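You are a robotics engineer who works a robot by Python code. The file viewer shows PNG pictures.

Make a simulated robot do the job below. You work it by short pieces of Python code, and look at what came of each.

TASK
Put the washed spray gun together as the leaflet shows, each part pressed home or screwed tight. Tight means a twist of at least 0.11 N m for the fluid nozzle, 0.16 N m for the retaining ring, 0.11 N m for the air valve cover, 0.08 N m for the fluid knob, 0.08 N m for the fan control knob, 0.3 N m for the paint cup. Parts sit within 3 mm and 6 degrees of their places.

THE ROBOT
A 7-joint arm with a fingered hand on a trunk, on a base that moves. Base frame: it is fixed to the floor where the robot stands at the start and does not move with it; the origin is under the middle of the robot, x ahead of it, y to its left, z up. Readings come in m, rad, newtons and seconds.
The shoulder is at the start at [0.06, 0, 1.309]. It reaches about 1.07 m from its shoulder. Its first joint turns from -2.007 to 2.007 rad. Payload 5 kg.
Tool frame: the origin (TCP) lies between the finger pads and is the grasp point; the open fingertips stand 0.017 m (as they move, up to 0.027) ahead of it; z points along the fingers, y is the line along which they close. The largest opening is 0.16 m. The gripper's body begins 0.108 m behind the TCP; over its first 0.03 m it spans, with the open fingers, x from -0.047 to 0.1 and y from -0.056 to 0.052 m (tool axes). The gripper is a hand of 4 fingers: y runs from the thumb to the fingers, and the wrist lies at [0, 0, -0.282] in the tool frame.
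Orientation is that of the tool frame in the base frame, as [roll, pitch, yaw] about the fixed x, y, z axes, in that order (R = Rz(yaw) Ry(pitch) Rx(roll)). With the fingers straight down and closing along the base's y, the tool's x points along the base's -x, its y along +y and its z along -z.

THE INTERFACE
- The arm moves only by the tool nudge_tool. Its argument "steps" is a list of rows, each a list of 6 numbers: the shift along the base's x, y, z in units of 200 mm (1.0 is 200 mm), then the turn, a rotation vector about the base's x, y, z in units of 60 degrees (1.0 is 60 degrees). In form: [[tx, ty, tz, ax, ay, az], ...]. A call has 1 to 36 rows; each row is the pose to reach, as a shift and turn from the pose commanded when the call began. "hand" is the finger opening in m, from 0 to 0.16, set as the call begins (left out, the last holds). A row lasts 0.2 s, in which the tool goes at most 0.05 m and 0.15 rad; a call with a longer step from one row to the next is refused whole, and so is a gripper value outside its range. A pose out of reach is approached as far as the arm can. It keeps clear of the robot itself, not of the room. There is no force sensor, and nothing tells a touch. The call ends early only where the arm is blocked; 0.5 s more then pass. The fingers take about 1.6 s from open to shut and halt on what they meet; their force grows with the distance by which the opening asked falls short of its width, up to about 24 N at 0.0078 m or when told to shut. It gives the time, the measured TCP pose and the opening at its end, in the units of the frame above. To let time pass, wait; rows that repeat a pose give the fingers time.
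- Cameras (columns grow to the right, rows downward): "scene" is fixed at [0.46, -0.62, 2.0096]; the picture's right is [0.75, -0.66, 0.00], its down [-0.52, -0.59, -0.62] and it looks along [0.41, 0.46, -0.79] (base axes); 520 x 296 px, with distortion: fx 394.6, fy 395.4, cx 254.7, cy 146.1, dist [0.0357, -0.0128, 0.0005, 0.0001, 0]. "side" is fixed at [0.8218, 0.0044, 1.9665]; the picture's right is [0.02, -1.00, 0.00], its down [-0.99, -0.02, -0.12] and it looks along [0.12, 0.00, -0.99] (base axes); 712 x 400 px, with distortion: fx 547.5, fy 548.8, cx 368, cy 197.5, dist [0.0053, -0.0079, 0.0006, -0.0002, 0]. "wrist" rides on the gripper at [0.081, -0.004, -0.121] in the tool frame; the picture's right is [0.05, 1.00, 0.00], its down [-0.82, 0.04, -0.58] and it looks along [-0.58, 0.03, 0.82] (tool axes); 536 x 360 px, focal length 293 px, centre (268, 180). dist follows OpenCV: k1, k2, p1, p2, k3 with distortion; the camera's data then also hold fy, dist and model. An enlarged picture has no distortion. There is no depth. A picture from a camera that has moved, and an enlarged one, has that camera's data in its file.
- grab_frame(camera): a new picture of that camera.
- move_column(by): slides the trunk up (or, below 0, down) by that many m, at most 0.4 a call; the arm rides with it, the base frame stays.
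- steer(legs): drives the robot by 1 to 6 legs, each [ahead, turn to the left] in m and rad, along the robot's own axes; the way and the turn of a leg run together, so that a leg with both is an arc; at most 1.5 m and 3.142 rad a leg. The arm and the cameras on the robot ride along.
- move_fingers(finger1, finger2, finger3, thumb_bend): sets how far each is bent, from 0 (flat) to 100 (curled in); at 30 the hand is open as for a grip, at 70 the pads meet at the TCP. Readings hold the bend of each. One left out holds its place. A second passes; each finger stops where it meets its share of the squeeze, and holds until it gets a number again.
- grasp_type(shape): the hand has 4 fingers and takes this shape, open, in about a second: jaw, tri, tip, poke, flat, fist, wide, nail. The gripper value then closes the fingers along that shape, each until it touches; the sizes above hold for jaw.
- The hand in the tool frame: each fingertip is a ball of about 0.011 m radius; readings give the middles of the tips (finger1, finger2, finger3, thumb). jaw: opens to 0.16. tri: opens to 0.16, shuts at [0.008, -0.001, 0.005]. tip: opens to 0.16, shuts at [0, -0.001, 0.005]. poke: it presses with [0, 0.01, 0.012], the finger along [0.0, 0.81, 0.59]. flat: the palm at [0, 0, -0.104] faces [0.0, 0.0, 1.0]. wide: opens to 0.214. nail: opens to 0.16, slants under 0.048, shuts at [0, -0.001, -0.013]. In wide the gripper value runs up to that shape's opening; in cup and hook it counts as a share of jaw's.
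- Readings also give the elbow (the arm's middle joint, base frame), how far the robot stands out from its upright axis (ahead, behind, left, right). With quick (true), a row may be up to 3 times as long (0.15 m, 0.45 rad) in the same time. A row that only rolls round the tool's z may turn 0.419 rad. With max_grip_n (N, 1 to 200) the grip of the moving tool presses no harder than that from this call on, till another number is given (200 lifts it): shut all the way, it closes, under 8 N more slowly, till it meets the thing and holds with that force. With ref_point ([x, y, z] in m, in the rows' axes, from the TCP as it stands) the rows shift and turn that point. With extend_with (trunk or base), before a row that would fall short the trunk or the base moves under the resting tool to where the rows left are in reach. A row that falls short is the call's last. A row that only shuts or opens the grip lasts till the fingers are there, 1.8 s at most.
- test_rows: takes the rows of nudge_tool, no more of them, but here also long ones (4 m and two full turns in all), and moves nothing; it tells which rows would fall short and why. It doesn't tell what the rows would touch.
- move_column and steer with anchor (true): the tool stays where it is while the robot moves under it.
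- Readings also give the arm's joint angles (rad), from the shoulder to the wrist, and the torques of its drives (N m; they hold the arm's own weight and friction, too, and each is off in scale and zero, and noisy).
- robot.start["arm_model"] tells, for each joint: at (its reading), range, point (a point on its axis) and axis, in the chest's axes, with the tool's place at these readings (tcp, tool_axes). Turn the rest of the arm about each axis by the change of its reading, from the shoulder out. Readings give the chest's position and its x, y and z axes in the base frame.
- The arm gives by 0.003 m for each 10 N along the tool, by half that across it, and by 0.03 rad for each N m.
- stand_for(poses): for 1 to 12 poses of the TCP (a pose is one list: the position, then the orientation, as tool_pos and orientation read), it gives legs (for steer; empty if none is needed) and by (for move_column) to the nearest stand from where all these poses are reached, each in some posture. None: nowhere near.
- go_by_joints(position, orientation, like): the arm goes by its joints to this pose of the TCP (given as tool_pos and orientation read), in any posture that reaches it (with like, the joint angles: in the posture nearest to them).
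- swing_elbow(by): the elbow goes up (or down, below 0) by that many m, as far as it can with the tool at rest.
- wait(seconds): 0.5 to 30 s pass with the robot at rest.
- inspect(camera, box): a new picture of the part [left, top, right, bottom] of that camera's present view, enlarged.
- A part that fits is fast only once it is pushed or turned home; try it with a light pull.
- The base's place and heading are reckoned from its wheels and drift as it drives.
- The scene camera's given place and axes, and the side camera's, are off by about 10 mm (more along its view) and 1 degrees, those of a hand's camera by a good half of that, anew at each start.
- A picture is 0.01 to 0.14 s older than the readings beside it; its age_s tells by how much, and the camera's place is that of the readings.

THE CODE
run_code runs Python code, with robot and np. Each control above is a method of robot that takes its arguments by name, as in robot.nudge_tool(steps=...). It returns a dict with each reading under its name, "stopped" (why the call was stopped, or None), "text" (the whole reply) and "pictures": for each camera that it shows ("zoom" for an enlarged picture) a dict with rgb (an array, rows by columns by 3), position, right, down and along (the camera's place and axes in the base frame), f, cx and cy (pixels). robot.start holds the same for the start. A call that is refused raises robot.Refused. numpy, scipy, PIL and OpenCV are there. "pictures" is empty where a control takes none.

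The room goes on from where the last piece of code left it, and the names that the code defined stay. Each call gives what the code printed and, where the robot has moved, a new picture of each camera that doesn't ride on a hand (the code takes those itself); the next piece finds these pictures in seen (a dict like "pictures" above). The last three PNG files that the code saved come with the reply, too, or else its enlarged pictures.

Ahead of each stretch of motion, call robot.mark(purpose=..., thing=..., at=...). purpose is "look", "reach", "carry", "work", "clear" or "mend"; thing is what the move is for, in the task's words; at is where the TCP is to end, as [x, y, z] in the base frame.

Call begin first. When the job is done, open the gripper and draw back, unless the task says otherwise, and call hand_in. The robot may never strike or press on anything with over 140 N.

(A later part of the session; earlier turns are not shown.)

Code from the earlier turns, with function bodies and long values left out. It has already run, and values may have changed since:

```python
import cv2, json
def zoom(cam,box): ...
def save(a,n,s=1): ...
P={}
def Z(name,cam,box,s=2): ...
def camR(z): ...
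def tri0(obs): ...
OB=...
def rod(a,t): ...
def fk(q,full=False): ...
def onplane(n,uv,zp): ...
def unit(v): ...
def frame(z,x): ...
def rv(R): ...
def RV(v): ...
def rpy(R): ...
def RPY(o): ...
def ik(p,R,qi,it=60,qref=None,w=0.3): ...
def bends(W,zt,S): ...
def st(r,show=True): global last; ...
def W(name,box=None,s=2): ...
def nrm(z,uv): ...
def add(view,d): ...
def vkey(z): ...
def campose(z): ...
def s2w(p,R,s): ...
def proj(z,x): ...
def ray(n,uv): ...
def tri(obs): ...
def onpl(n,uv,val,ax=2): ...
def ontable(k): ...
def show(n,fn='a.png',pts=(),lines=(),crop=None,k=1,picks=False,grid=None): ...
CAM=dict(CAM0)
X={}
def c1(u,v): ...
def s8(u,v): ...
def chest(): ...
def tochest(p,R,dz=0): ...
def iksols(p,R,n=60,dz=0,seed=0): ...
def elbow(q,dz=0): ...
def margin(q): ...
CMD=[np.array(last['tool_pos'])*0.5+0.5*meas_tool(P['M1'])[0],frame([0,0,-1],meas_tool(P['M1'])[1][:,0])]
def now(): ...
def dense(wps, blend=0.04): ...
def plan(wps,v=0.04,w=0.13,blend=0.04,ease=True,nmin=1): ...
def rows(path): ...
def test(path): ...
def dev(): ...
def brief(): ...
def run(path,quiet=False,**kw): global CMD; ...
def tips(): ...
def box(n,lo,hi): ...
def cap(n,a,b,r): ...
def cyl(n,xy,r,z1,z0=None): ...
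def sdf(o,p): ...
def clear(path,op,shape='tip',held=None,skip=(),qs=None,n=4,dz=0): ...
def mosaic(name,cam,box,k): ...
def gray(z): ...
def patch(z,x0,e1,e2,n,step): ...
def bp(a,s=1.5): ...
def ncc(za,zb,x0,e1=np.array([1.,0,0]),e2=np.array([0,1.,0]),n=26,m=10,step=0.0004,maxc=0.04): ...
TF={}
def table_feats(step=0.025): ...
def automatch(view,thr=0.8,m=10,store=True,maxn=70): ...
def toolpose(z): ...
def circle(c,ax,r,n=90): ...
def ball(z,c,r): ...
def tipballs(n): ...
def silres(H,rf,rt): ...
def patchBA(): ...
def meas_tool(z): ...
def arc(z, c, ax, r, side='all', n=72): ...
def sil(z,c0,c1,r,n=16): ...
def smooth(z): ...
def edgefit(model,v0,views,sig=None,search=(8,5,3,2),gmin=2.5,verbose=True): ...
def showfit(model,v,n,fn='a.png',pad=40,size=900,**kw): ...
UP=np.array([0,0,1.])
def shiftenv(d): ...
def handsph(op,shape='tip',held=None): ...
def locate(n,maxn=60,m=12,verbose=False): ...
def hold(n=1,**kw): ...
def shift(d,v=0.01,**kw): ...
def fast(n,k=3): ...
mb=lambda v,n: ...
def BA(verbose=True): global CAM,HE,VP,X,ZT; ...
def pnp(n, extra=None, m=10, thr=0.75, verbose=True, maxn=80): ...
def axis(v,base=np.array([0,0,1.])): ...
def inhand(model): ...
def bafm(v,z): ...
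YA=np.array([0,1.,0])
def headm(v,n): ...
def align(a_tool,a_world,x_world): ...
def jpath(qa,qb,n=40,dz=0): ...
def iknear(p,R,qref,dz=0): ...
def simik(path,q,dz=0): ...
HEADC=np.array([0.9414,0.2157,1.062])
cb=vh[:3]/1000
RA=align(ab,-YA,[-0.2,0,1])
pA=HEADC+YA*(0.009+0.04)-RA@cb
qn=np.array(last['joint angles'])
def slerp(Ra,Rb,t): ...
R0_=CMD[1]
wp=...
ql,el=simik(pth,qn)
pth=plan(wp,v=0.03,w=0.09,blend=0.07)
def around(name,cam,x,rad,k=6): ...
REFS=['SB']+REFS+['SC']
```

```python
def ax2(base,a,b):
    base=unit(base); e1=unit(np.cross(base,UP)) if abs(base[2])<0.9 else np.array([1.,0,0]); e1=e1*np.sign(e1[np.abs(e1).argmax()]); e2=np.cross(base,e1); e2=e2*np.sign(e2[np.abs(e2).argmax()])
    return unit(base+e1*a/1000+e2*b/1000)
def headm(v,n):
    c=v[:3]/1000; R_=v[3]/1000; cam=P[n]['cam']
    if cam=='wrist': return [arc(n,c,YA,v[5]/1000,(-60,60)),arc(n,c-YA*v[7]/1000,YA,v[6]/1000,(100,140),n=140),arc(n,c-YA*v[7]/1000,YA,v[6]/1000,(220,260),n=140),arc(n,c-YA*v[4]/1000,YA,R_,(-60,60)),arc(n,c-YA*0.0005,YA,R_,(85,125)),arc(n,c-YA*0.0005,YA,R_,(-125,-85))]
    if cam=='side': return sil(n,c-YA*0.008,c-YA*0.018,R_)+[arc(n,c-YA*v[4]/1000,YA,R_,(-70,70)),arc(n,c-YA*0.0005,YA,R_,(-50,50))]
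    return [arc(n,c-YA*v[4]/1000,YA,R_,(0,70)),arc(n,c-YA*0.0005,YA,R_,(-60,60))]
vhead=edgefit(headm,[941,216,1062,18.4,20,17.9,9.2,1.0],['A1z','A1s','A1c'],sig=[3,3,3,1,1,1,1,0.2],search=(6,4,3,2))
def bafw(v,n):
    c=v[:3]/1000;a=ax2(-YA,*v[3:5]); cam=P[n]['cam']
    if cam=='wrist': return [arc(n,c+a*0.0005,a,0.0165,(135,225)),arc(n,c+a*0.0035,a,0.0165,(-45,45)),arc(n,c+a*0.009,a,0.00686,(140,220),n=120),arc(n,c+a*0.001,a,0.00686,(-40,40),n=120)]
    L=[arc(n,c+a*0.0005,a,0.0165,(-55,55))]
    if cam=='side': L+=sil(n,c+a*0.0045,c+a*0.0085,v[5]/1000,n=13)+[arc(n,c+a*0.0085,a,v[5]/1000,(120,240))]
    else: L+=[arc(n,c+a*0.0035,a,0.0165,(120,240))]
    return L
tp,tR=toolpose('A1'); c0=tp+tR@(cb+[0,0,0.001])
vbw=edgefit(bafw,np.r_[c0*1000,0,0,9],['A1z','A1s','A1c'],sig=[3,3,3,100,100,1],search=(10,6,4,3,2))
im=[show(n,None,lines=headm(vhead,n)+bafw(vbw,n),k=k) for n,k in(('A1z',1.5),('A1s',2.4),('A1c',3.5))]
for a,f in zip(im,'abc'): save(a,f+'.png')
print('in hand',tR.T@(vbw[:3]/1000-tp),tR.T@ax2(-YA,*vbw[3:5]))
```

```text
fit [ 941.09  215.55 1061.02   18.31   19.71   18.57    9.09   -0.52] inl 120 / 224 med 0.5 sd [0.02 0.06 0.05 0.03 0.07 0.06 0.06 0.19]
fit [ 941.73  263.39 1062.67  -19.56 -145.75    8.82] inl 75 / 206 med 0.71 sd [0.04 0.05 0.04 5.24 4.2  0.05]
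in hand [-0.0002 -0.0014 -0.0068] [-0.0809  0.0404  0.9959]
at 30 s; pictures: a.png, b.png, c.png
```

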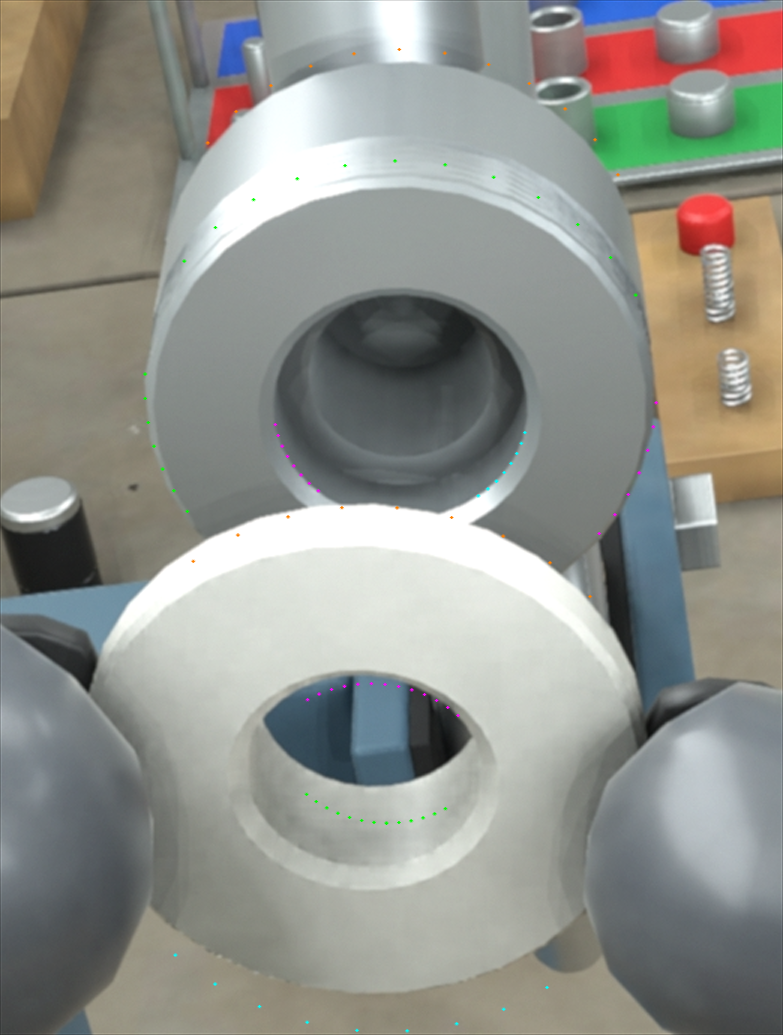

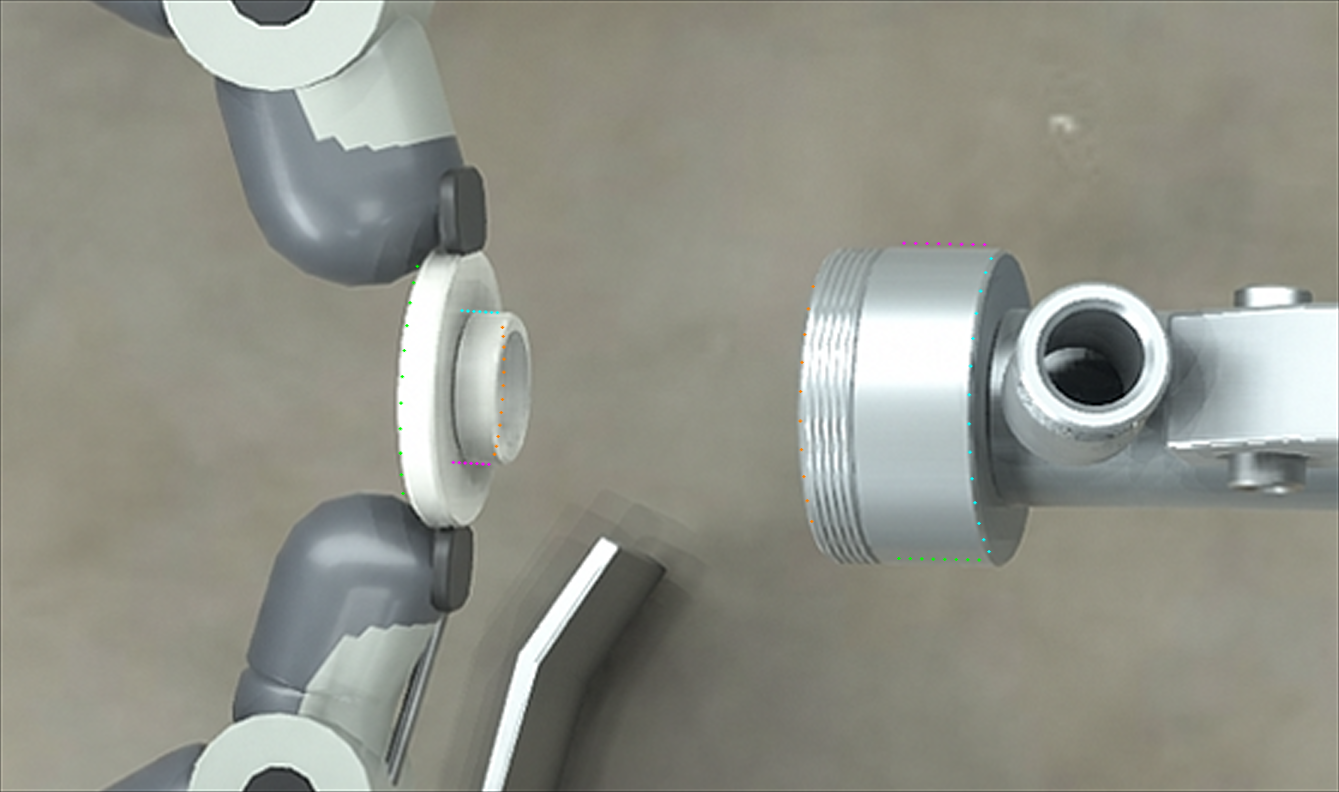

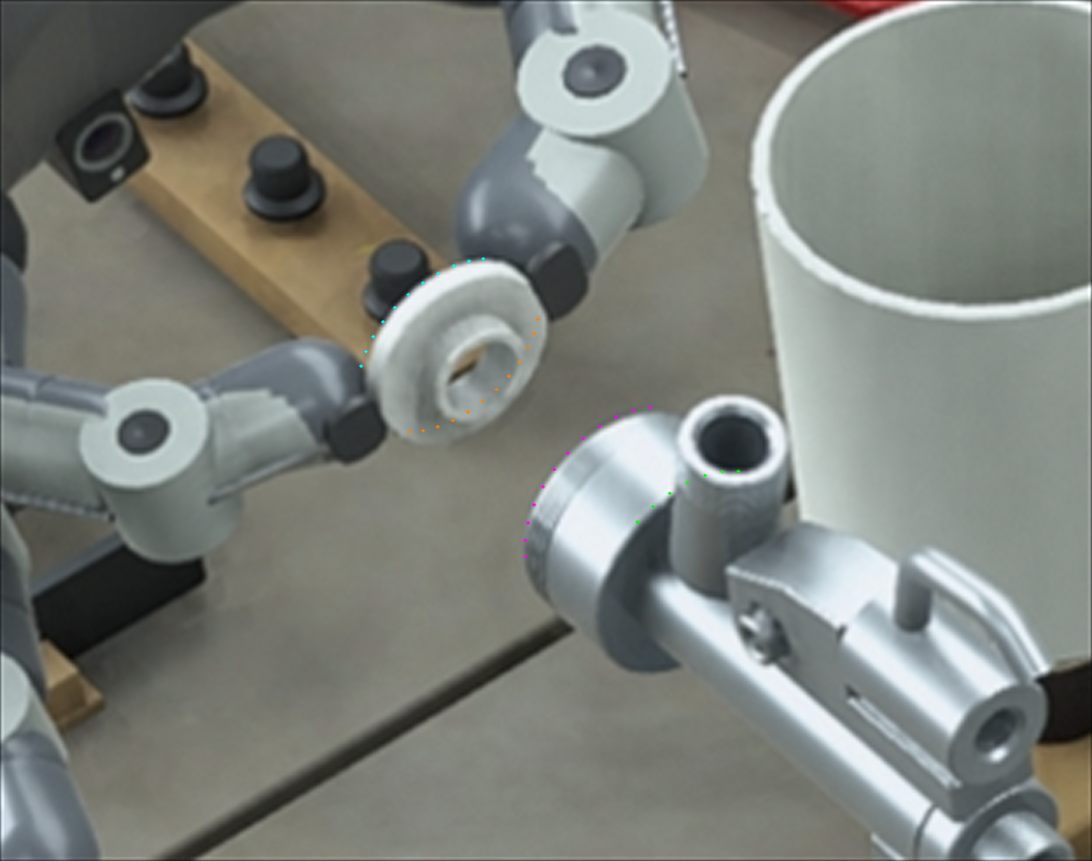

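```python
def coarse(model,v,n,S=20,cap_=25):
    z=P[n]; im=smooth(z); gx=cv2.Sobel(im,cv2.CV_32F,1,0,ksize=3)/8; gy=cv2.Sobel(im,cv2.CV_32F,0,1,ksize=3)/8
    cs=[proj(n,c)/z['s'] for c in model(v,n)]; C=np.vstack(cs); T=np.vstack([np.gradient(c,axis=0) for c in cs]); T/=np.linalg.norm(T,axis=1)[:,None]; N=np.c_[-T[:,1],T[:,0]]
    sh=np.array([(a,b) for a in np.arange(-S,S+1) for b in np.arange(-S,S+1)],float); G=(C[None]+sh[:,None]-0.5).astype(np.float32)
    g=cv2.remap(gx,G[...,0],G[...,1],cv2.INTER_LINEAR)*N[None,:,0,None]+cv2.remap(gy,G[...,0],G[...,1],cv2.INTER_LINEAR)*N[None,:,1,None]
    sc=np.sqrt(np.minimum(np.sqrt((g**2).mean(2)),cap_)).mean(1); return sh[sc.argmax()]*z['s']
def fit1(model,v,n,sig,S=20,search=(4,3,2),verbose=True,tool=False):
    v=np.array(v,float)
    if S:
        d=coarse(model,v,n,S); p,R=campose(n); c=v[:3]/1000
        if tool: tp,tR=toolpose(n if P[n]['cam']=='wrist' else P[n]['with']); c=tp+tR@c
        _,dr=ray(n,proj(n,c)+d); c=p+dr*np.linalg.norm(c-p)
        v[:3]=(tR.T@(c-tp) if tool else c)*1000
    return edgefit(model,v,[n],sig=sig,search=search,verbose=verbose)
def multi(model,v,views,sig,S=20,search=(4,3,2),fn='a.png',size=520):
    obs=[];vs=[];ims=[]
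    for n in views:
        print(n,end=' '); vi=fit1(model,v,n,sig,S=S if P[n]['cam']=='wrist' else max(3,S//3),search=search); vs.append(vi); obs.append((n,proj(n,vi[:3]/1000))); ims.append(showfit(model,vi,n,None,size=size,pad=25))
    H=max(i.shape[0] for i in ims); save(np.hstack([np.pad(i,((0,H-i.shape[0]),(0,4),(0,0))) for i in ims]),fn)
    x,e=tri(obs) if len(obs)>1 else (vs[0][:3]/1000,0); print(' ->',(x*1000).round(2),e); return x,obs,vs
xh,oh,vs=multi(headm,[941,216,1061,18.4,19.8,17.9,9.2,1.0],['A1z','A1s','A1c'],[1,1,1,.1,.5,.3,.3,0.2],fn='a.png')
xb,ob,vsb=multi(bafw,np.r_[c0*1000,0,0,8.9],['A1z','A1s','A1c'],[1,1,1,100,100,.2],fn='b.png')
```

```text
A1z fit [ 941.24  215.81 1060.44   18.21   19.48   18.11    9.16    0.82] inl 88 / 106 med 0.25 sd [0.08 0.75 0.41 0.09 0.25 0.1  0.06 0.18]
A1s fit [ 940.64  215.63 1060.78   18.31   19.7    17.9     9.2     1.  ] inl 70 / 80 med 0.22 sd [0.1  0.15 0.6  0.05 0.07 0.18 0.18 0.12]
A1c fit [ 940.92  215.34 1060.37   18.41   19.36   17.9     9.2     1.  ] inl 32 / 38 med 0.36 sd [0.3  0.42 0.47 0.06 0.29 0.18 0.18 0.12]
 -> [ 941.15  215.66 1060.33] [0.11 0.45 0.25]
A1z fit [ 942.57  260.65 1061.85  -18.75  -26.14    8.9 ] inl 75 / 88 med 0.26 sd [0.03 0.2  0.13 2.41 2.29 0.12]
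A1s fit [ 941.29  264.36 1062.54   27.71  -90.05    8.78] inl 36 / 72 med 0.32 sd [ 0.12  0.18  0.59 11.38 11.61  0.04]
A1c fit [ 942.35  262.45 1061.15  -27.2   -18.07    8.9 ] inl 46 / 46 med 0.08 sd [0.25 0.39 0.42 9.73 7.2  0.12]
 -> [ 942.02  263.02 1063.46] [0.25 1.36 2.01]
at 30 s; pictures: a.png, b.png
```

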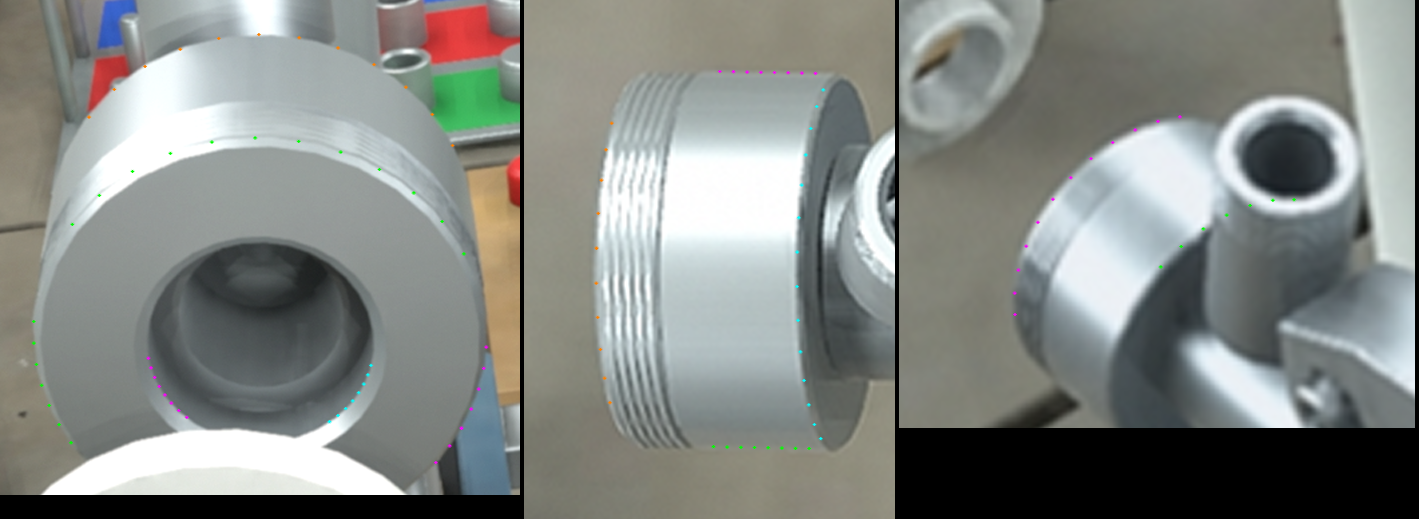

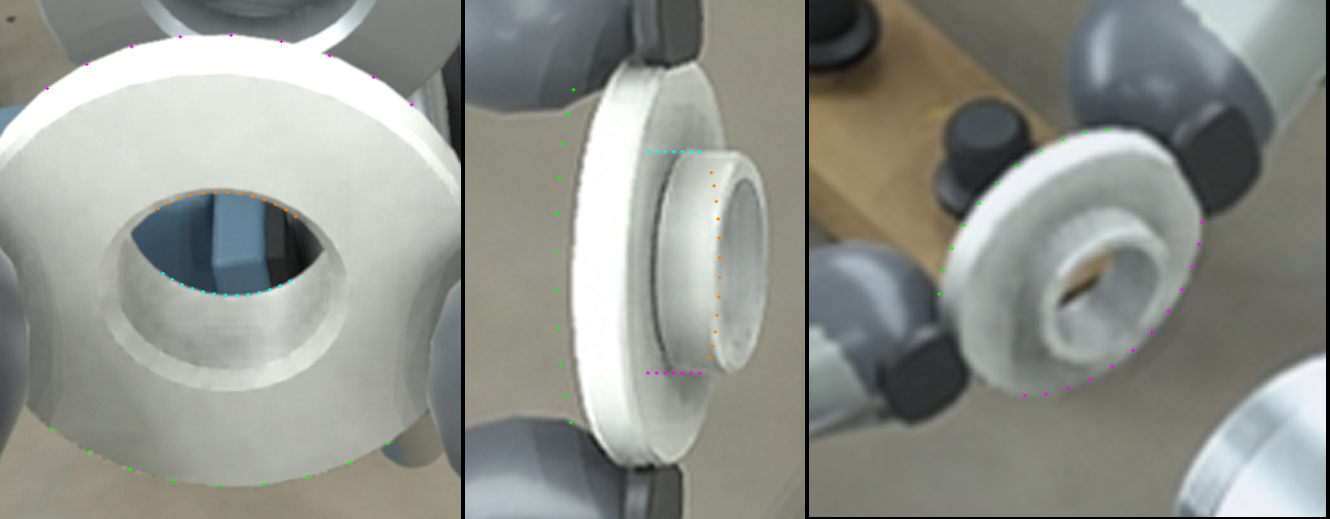

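```python
def headm(v,n):
    c=v[:3]/1000; R_=v[3]/1000; cam=P[n]['cam']
    if cam=='wrist': return [arc(n,c,YA,v[5]/1000,(-60,60)),arc(n,c-YA*v[7]/1000,YA,v[6]/1000,(-135,135),n=100),arc(n,c,YA,(v[6]+v[7])/1000,(100,140),n=140),arc(n,c,YA,(v[6]+v[7])/1000,(220,260),n=140),arc(n,c-YA*v[4]/1000,YA,R_,(-60,60)),arc(n,c-YA*0.0005,YA,R_,(85,125)),arc(n,c-YA*0.0005,YA,R_,(-125,-85))]
    if cam=='side': return sil(n,c-YA*0.008,c-YA*0.018,R_)+[arc(n,c-YA*v[4]/1000,YA,R_,(-70,70)),arc(n,c-YA*0.0005,YA,R_,(-50,50))]
    return [arc(n,c-YA*v[4]/1000,YA,R_,(0,70)),arc(n,c-YA*0.0005,YA,R_,(-60,60))]
xh,oh,vs=multi(headm,[941.2,215.7,1060.3,18.25,19.6,17.7,9.15,0.9],['A1z','A1s','A1c'],[1,1,1,.1,.5,.3,.3,0.2],fn='a.png',S=4,search=(3,2))
xb,ob,vsb=multi(bafw,[942,262.3,1062.7,-20,-25,8.8],['A1z','A1s','A1c'],[1,1,1,20,20,.2],fn='b.png',S=4,search=(3,2))
```

```text
A1z fit [ 941.29  215.5  1060.05   18.2    20.18   17.63    9.13    1.04] inl 155 / 181 med 0.23 sd [0.05 0.54 0.3  0.06 0.12 0.06 0.03 0.02]
A1s fit [ 940.74  215.76 1060.3    18.28   19.7    17.7     9.15    0.9 ] inl 71 / 80 med 0.18 sd [0.1  0.15 0.59 0.04 0.07 0.18 0.18 0.12]
A1c fit [ 940.97  215.65 1060.19   18.25   19.24   17.7     9.15    0.9 ] inl 32 / 38 med 0.3 sd [0.32 0.49 0.53 0.06 0.3  0.18 0.18 0.12]
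 -> [ 941.16  215.78 1060.18] [0.11 0.41 0.17]
A1z fit [ 942.55  260.7  1061.88  -18.64  -25.68    8.8 ] inl 73 / 88 med 0.25 sd [0.03 0.19 0.13 2.33 2.21 0.12]
A1s fit [ 941.67  261.27 1062.4   -27.55   12.6     8.78] inl 69 / 72 med 0.1 sd [0.1  0.17 0.58 4.4  3.01 0.04]
A1c fit [ 941.86  261.64 1062.03  -25.22  -18.12    8.8 ] inl 46 / 46 med 0.12 sd [0.27 0.43 0.47 8.16 6.69 0.12]
 -> [ 942.27  261.37 1062.34] [0.19 0.59 0.53]
at 30 s; pictures: a.png, b.png
```

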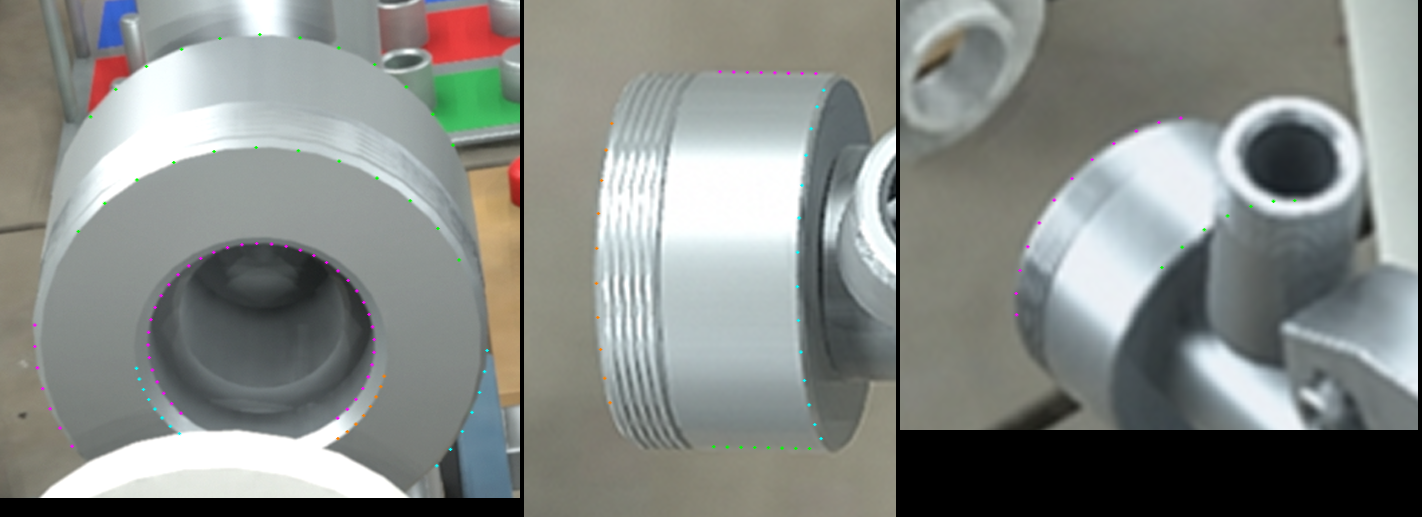

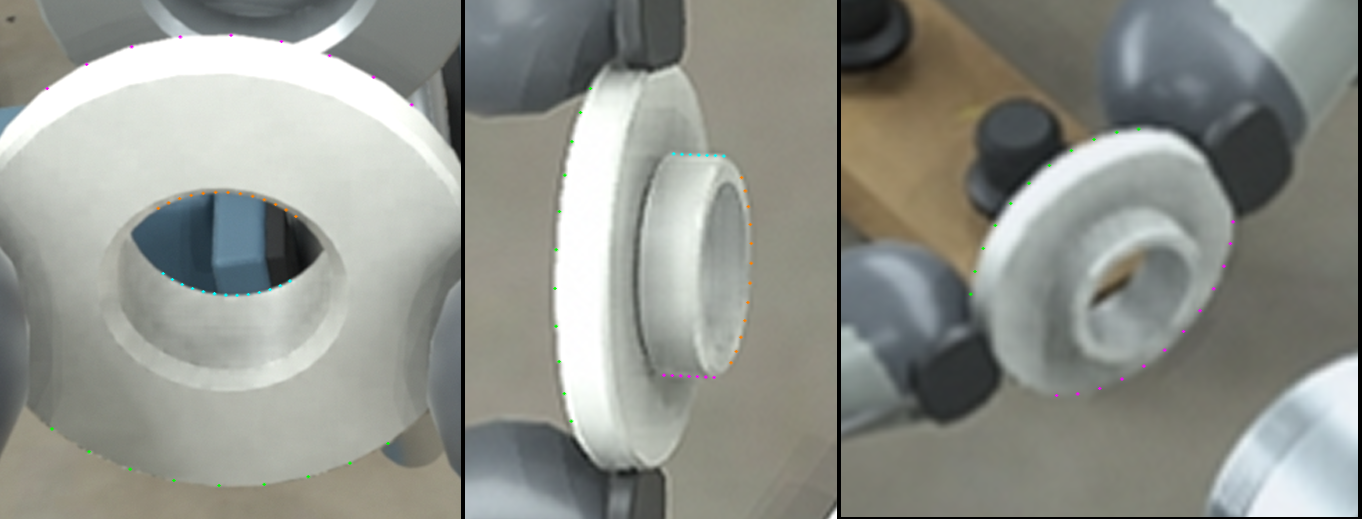

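```python
OB['head']=oh; OB['bafA1']=ob
for v in['CB','CC']: automatch(v,thr=0.78,maxn=40)
automatch('M1',maxn=90);automatch('A1',maxn=70)
BA()
print('yaw of racks',(X['rackA']-X['rackB']),(X['rackD']-X['rackC']),X['rack2A']-X['rack2B'],X['plate_d']-X['plate_c'],X['valve']-X['pin'])
print(X['head'],X['bafA1'])
GY=unit(X['rackA']-X['rackB']+X['rackD']-X['rackC']+X['rack2A']-X['rack2B']+X['rack2D']-X['rack2C']); GY[2]=0; print(GY)
def rel(cur_pt,cur_ax,tgt_pt,tgt_ax,tp):
    # command that takes a held point and axis to their targets; tp is the seen tool place
    w=np.cross(unit(cur_ax),unit(tgt_ax)); Q=RV(w*np.arcsin(np.linalg.norm(w))/(np.linalg.norm(w)+1e-12))
    return CMD[0]+(tgt_pt+Q@(tp-cur_pt)-tp),Q@CMD[1]
tp,tR=toolpose('A1'); a=ax2(-YA,-22,-18)
HB=(tR.T@(X['bafA1']-tp),tR.T@a); print(HB)
p,R=rel(X['bafA1'],a,X['head']+GY*0.012,-GY,tp)
run(plan([(p+GY*0.012,R),(p,R)],v=0.012,blend=0.012)); tips()
fast('A2'); tp,tR=pnp('A2')
mosaic('A2z','wrist',[217,105,304,200],6);around('A2s','side',[0.941,0.225,1.062],[0.06,0.035]);around('A2c','scene',[0.941,0.225,1.062],[0.06,0.05])
xb,ob,vsb=multi(bafw,np.r_[(tp+tR@HB[0])*1000,0,0,8.8],['A2z','A2s','A2c'],[1,1,1,20,20,.2],fn='b.png',S=6,search=(3,2))
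print((xb-X['head'])*1000); show('A2s','a.png',k=2.5)
```

```text
n 891 rms 0.59 med 0.33 ZT 0.8 +- 0.0002 HE [-0.     -0.0002 -0.0004 -0.0008 -0.0082 -0.009 ] +- [0.0003 0.0002 0.0003 0.0004 0.0003 0.0006] ST {1: array([0., 0., 0.])}
worst [(('filter', 'M1'), 3.8), (('plate_b', 'M1'), 3.5), (('rack2D', 'M1'), 3.3), (('plate_c', 'M1'), 3.2), (('fan', 'M1'), 3.0), (('plate_c', 'C1'), 2.6)]
view res (mm, mrad)
[[ 0.78  0.07  0.13 -0.53 -0.27  1.32]
 [-0.26  0.48  0.11  0.49  0.5  -0.18]
 [ 0.12 -0.05  0.48 -0.89 -0.59 -1.07]
 [-0.43  1.01  0.41 -0.69 -0.13  0.79]
 [-0.45 -0.64  0.01 -0.04 -0.18 -0.18]
 [ 0.45  0.19 -0.7  -0.08 -0.32 -0.2 ]
 [-0.3  -0.21  0.07  0.14  0.26  0.02]
 [ 0.3   0.16  0.2   0.57  0.16 -0.67]
 [ 0.42  0.18 -0.07  0.73 -0.   -0.86]
 [-0.2  -0.94 -0.24 -0.01 -0.96  1.45]
 [-0.42 -0.25 -0.41 -0.1   0.42 -0.69]]
side [-0.0042 -0.0014  0.0019] [-0.1495 -0.0398 -0.2235]
scene [-0.0011 -0.0019 -0.0049] [-0.9355  0.6721 -0.46  ]
yaw of racks [-0.0015  0.2402 -0.0001] [-0.0014  0.2398 -0.0002] [-0.001   0.1399 -0.    ] [-0.0005  0.0996 -0.    ] [-0.0008  0.1599  0.0446]
[0.9413 0.2158 1.0601] [0.9424 0.2614 1.0623]
[-0.0067  1.      0.    ]
(array([-0.0006, -0.002 , -0.0047]), array([0.0434, 0.0181, 0.9989]))
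t 30.8 stop None pos [0.9392, 0.2229, 1.0595] dev mm [0.  0.7 0. ] mrad [0.4 4.3 0. ] open 0.0245 q [-0.639, 1.192, -0.127, 1.555, -1.534, 2.15, -2.487] cz 1.3094
tips [[0.0293, 0.1001, 0.0023], [-0.0006, 0.0208, -0.0131], [-0.0297, 0.1001, 0.0026], [-0.0007, -0.0257, -0.0135]] bend [23.0, 71.0, 23.0, 54.0] open 0.0245
A2 matches 72 vis-meas [ 0.29  0.37 -0.34  0.73 -1.01  2.07] vis-cmd [ 1.11  0.5  -0.23] [0.5 3.4 3.6]
A2z fit [ 942.3   227.35 1059.1    11.32   -5.44    8.8 ] inl 77 / 88 med 0.18 sd [0.04 0.17 0.12 2.74 2.12 0.12]
A2s fit [ 941.94  228.26 1059.37    5.82  -15.76    8.65] inl 55 / 72 med 0.34 sd [0.1  0.16 0.58 5.46 4.99 0.05]
A2c fit [ 942.78  227.16 1059.45  -54.4     2.02    8.8 ] inl 37 / 46 med 0.21 sd [ 0.39  0.62  0.7  11.99  7.85  0.12]
 -> [ 942.21  227.88 1059.47] [0.02 0.46 0.89]
[ 0.9516 12.0491 -0.6632]
at 31 s; pictures: scene, side, b.png, a.png
```

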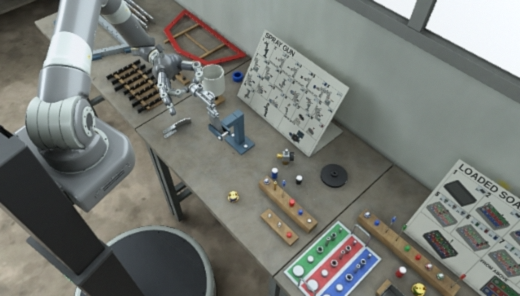

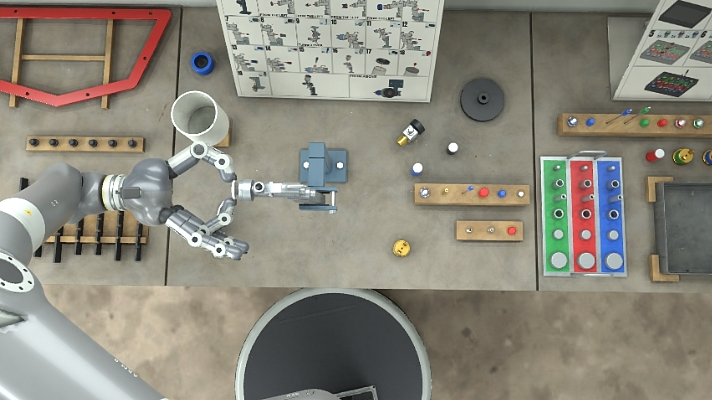

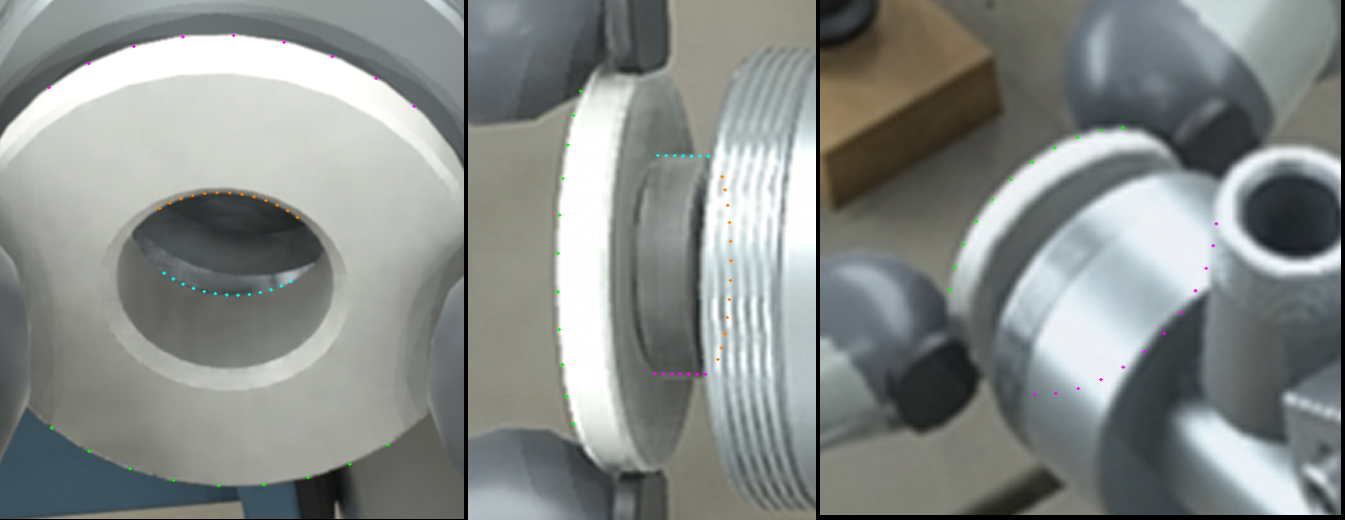

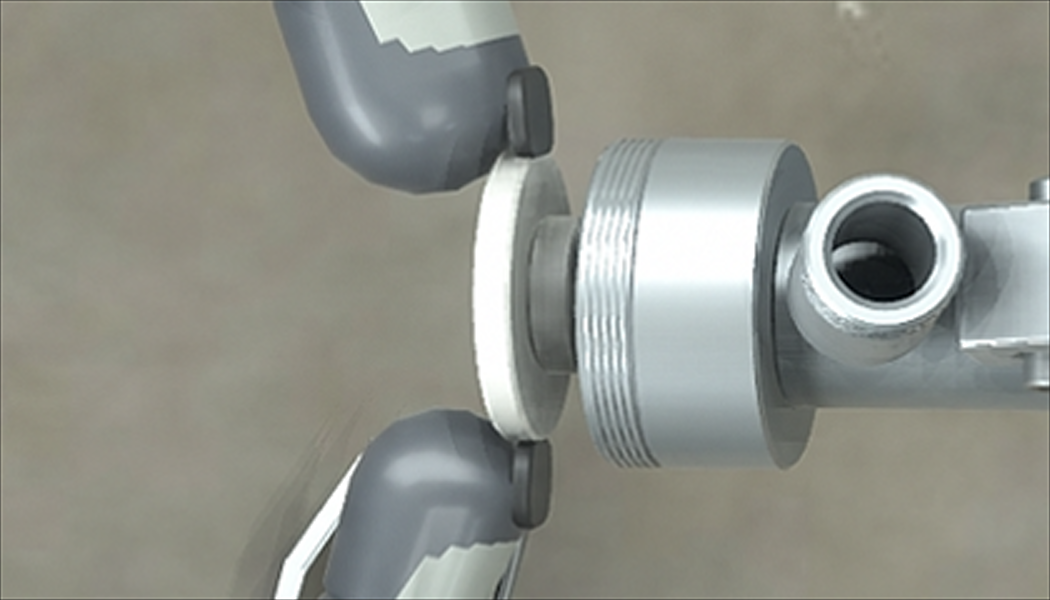

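```python
robot.mark(purpose='work',thing='baffle',at=[0.938,0.214,1.060])
p0=CMD[0]+[-0.0009,0,0.0006]
run([(p0-GY*d*1e-3,CMD[1]) for d in(1,3,5,7,8.5)]); tips()
fast('A3'); tp,tR=pnp('A3')
mosaic('A3z','wrist',[217,105,304,200],6);around('A3s','side',[0.941,0.22,1.062],[0.06,0.035]); show('A3s','a.png',k=2.5); show('A3z','b.png',k=1.6)
```

```text
t 32.2 stop None pos [0.9406, 0.2148, 1.0594] dev mm [ 2.3  1.1 -0.7] mrad [1.9 1.6 2.1] open 0.0231 q [-0.628, 1.182, -0.124, 1.578, -1.531, 2.131, -2.466] cz 1.3094
tips [[0.0293, 0.1001, 0.0023], [0.0001, 0.0209, -0.0114], [-0.0297, 0.1001, 0.0026], [-0.0007, -0.0257, -0.0135]] bend [23.0, 70.0, 23.0, 54.0] open 0.0231
A3 matches 62 vis-meas [-0.06  0.45  0.3   0.13  0.48  1.61] vis-cmd [ 1.26  1.54 -0.23] [1.5 2.8 3.3]
at 32 s; pictures: scene, side, a.png, b.png
```

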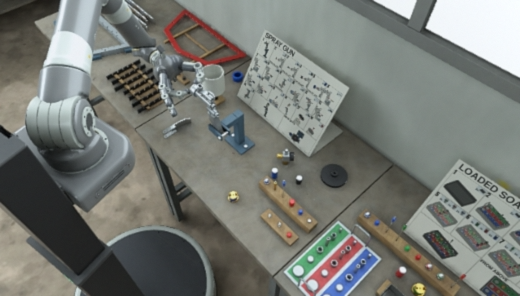

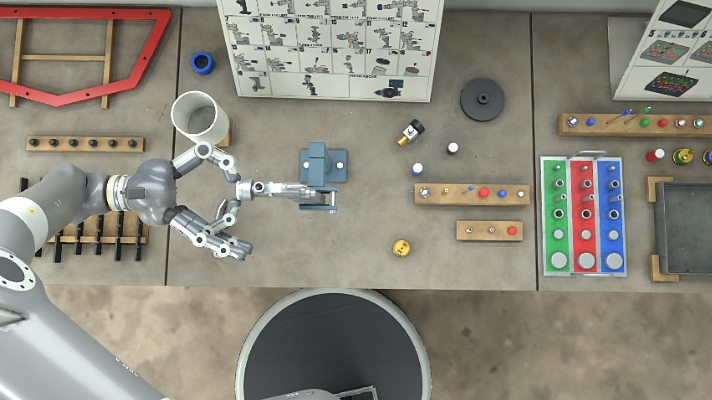

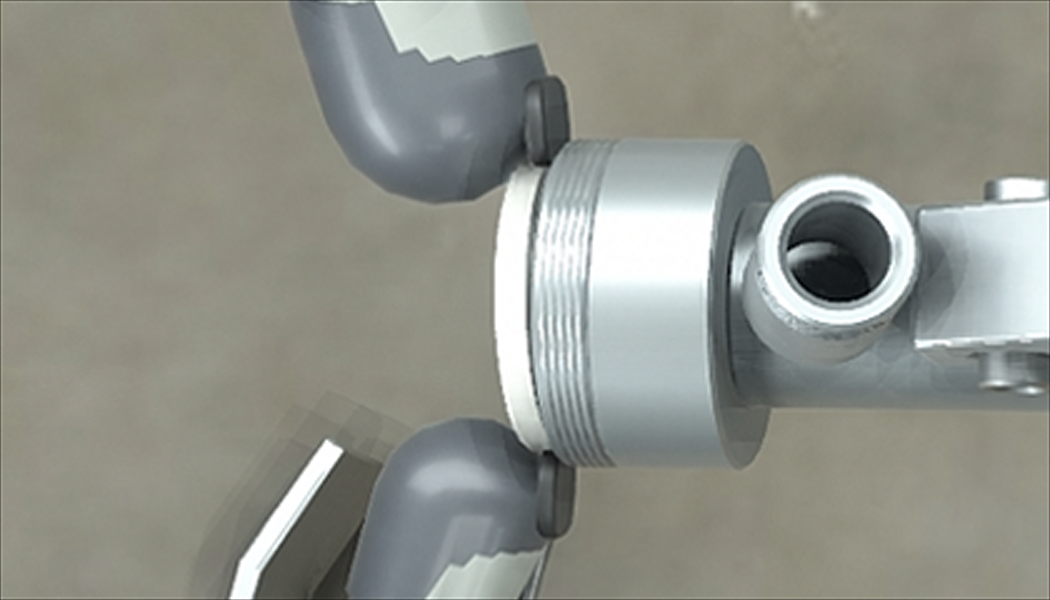

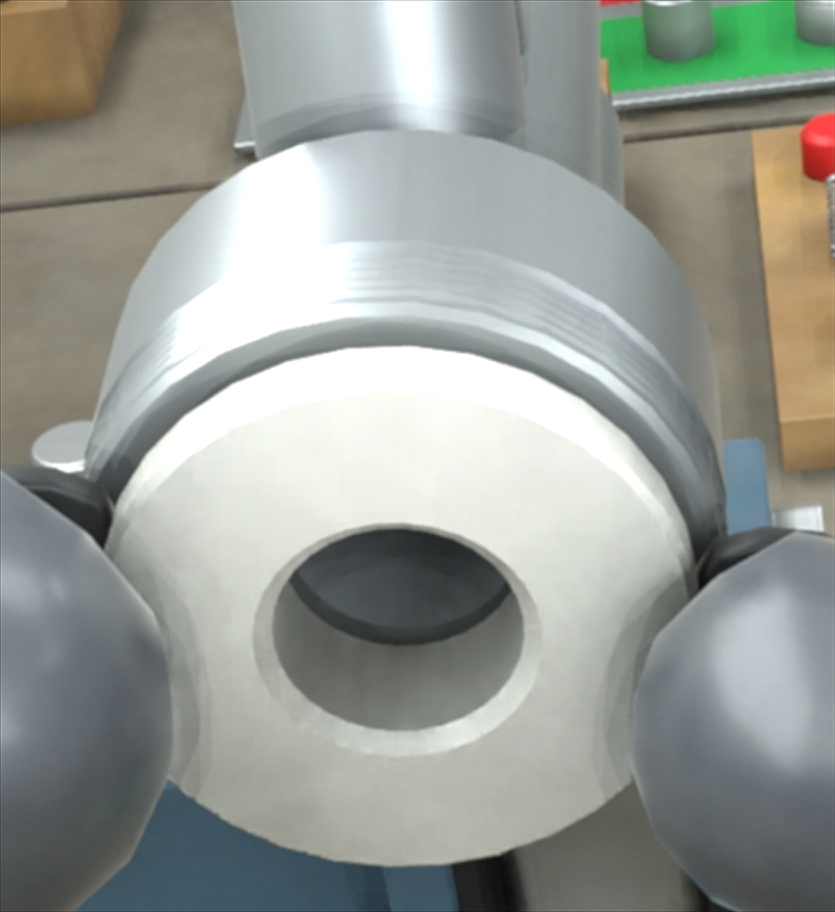

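```python
def bafs(v,n):
    c=v[:3]/1000;a=-GY; cam=P[n]['cam']
    if cam=='wrist': return [arc(n,c+a*0.0005,a,0.0165,(135,225)),arc(n,c+a*0.0035,a,0.0165,(-45,45)),arc(n,c+a*0.001,a,0.00686,(-60,60),n=120)]
    return [arc(n,c+a*0.0005,a,0.0165,(-55,55))]
v=fit1(bafs,np.r_[(X['head']+GY*0.0045)*1000],'A3s',[0.05,2,0.05],S=0); print(v-X['head']*1000)
p0=CMD[0].copy()
run([(p0+GY*d*1e-3,CMD[1]) for d in(1,1,3,7,10)],hand=0.034); tips()
around('A4s','side',[0.941,0.22,1.062],[0.06,0.035]); show('A4s','a.png',k=2.5)
v=fit1(bafs,np.r_[(X['head']+GY*0.0045)*1000],'A4s',[0.05,2,0.05],S=0); print(v-X['head']*1000)
```

```text
fit [ 941.24  220.56 1060.14] inl 22 / 22 med 0.48 sd [0.03 0.05 0.03]
[-0.0218  4.7213  0.0011]
t 33.7 stop None pos [0.9382, 0.2233, 1.0606] dev mm [-0.1 -0.4  0.5] mrad [0.7 5.4 5.1] open 0.0341 q [-0.628, 1.183, -0.112, 1.56, -1.55, 2.162, -2.489] cz 1.3065
tips [[0.0305, 0.1228, -0.0135], [-0.0006, 0.0274, -0.0119], [-0.0297, 0.1241, -0.0138], [-0.0007, -0.0304, -0.014]] bend [2.0, 67.0, 2.0, 51.0] open 0.0341
fit [ 941.22  220.36 1060.13] inl 21 / 22 med 0.27 sd [0.03 0.05 0.03]
[-0.0377  4.5242 -0.0009]
at 34 s; pictures: scene, side, a.png
```

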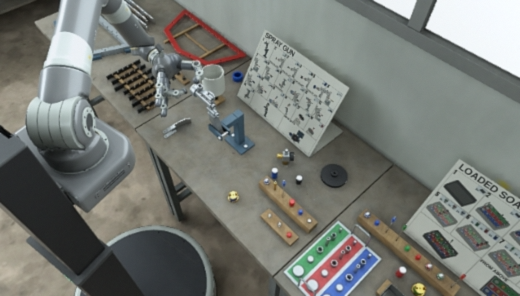

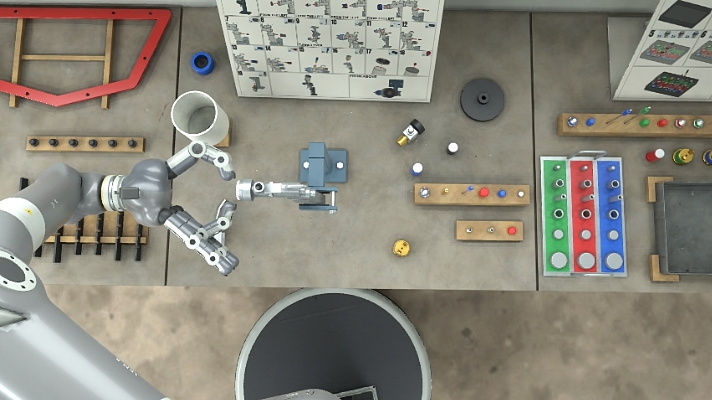

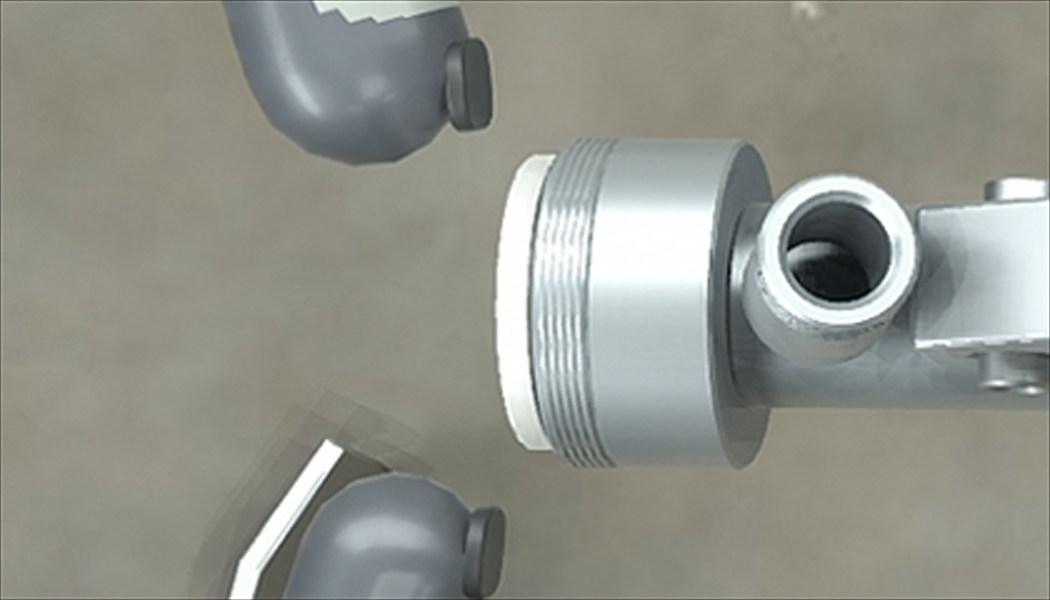

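```python
p0=CMD[0].copy()
run([(p0-GY*d*1e-3,CMD[1]) for d in(0,0,1,3,5.5,8,10,10)],hand=0.004); tips()
around('A5s','side',[0.941,0.22,1.062],[0.06,0.035]); show('A5s','a.png',k=2.5)
v=fit1(bafs,np.r_[(X['head']+GY*0.0042)*1000],'A5s',[0.05,2,0.05],S=0); print(v-X['head']*1000)
```

```text
t 36.9 stop None pos [0.9385, 0.2171, 1.0618] dev mm [0.2 3.4 1.7] mrad [1.6 2.5 6.1] open 0.005 q [-0.62, 1.178, -0.11, 1.578, -1.548, 2.147, -2.47] cz 1.3066
tips [[0.0303, 0.1254, -0.0147], [0.0001, 0.0119, -0.0121], [-0.03, 0.1216, -0.0113], [-0.0004, -0.0152, -0.0142]] bend [1.0, 74.0, 3.0, 86.0] open 0.005
fit [ 941.23  220.35 1060.13] inl 20 / 22 med 0.26 sd [0.03 0.04 0.03]
[-0.0346  4.5155 -0.0008]
at 37 s; pictures: scene, side, a.png
```

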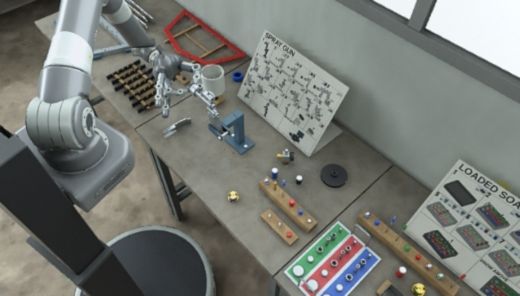

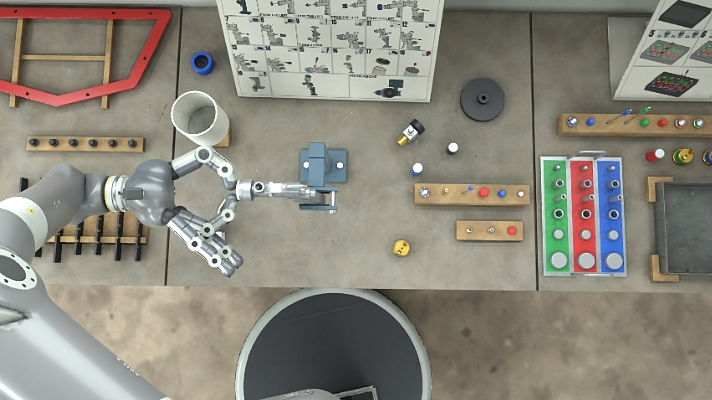

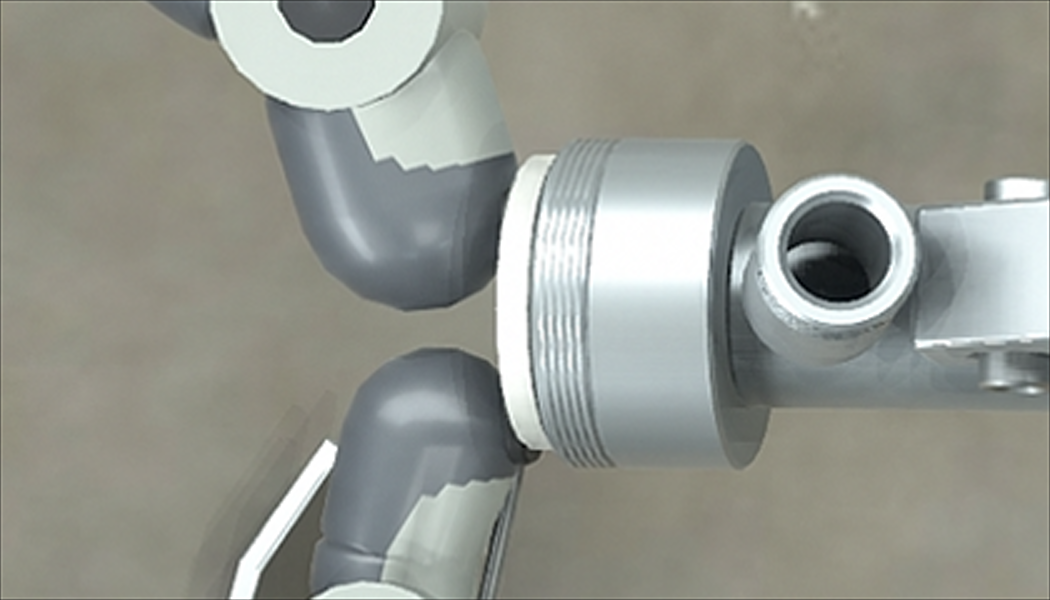

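```python
p1=CMD[0].copy()
run([(p1-GY*d*1e-3,CMD[1]) for d in(2.5,4.5)]); tips()
around('A6s','side',[0.941,0.22,1.062],[0.06,0.035]); show('A6s','a.png',k=5,crop=(150,30,300,210))
v=fit1(bafs,np.r_[(X['head']+GY*0.0042)*1000],'A6s',[0.05,2,0.05],S=0); print(v-X['head']*1000)
# the nozzle and the other parts in the racks
def partm(spec):
    # spec: list of (kind, z below top, radius) ; v = top centre, then scale on the radii
    def m(v,n):
        c=v[:3]/1000; L=[]
        for s in spec:
            if s[0]=='arc': L.append(arc(n,c-UP*s[1]/1000,UP,(s[2]+v[3])/1000,s[3]))
            else: L+=sil(n,c-UP*s[1]/1000,c-UP*s[2]/1000,(s[3]+v[3])/1000)
        return L
    return m
def crops(x,rad,views,fn='b.png',size=450,lines=None,grid=None):
    ims=[]
    for n in views:
        uv=proj(n,np.array(x)); h=rad*P[n]['f']*P[n]['s']/np.linalg.norm(campose(n)[0]-x)
        ims.append(show(n,None,crop=(int(uv[0]-h),int(uv[1]-h),int(uv[0]-h)+int(2*h),int(uv[1]-h)+int(2*h)),k=size/int(2*h),lines=lines(n) if lines else (),grid=grid)[:size-1,:size-1])
    save(np.hstack(ims),fn)
crops(X['nozzle']-[0,0,0.008],0.022,['SB','CB','M1'],grid=20)
for k in['nozzle','valve','needle','fan','filter','pin','spr1','spr2','vent','fluid','cover','aircap','lid','reg','rackA','rack2A']: print(k,X[k])
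```

```text
t 37.6 stop None pos [0.9381, 0.2167, 1.0617] dev mm [-0.3  7.5  1.6] mrad [1.9 4.7 6.2] open 0.0055 q [-0.62, 1.175, -0.108, 1.583, -1.546, 2.142, -2.464] cz 1.3063
tips [[0.0303, 0.1254, -0.0147], [0.0002, 0.0121, -0.0123], [-0.03, 0.1216, -0.0113], [-0.0004, -0.0152, -0.0142]] bend [1.0, 74.0, 3.0, 86.0] open 0.0055
fit [ 941.23  220.34 1060.13] inl 21 / 22 med 0.25 sd [0.03 0.04 0.03]
[-0.0338  4.5027 -0.0007]
nozzle [ 0.9736 -0.1151  0.8506]
valve [ 0.9734 -0.1548  0.8862]
needle [ 0.9712 -0.1942  0.9412]
fan [ 0.974  -0.235   0.8595]
filter [ 0.9743 -0.275   0.8498]
pin [ 0.9742 -0.3147  0.8417]
spr1 [ 0.8984 -0.21    0.8267]
spr2 [ 0.8986 -0.2551  0.8355]
vent [ 0.8995 -0.2998  0.8258]
fluid [ 1.0252 -0.1002  0.8388]
cover [ 1.0727 -0.176   0.8292]
aircap [ 0.8576 -0.0702  0.8226]
lid [ 1.1839 -0.2429  0.8234]
reg [ 1.098  -0.0829  0.8758]
rackA [ 0.9928 -0.0949  0.8334]
rack2A [ 0.918  -0.1854  0.8133]
at 38 s; pictures: scene, side, a.png, b.png
```

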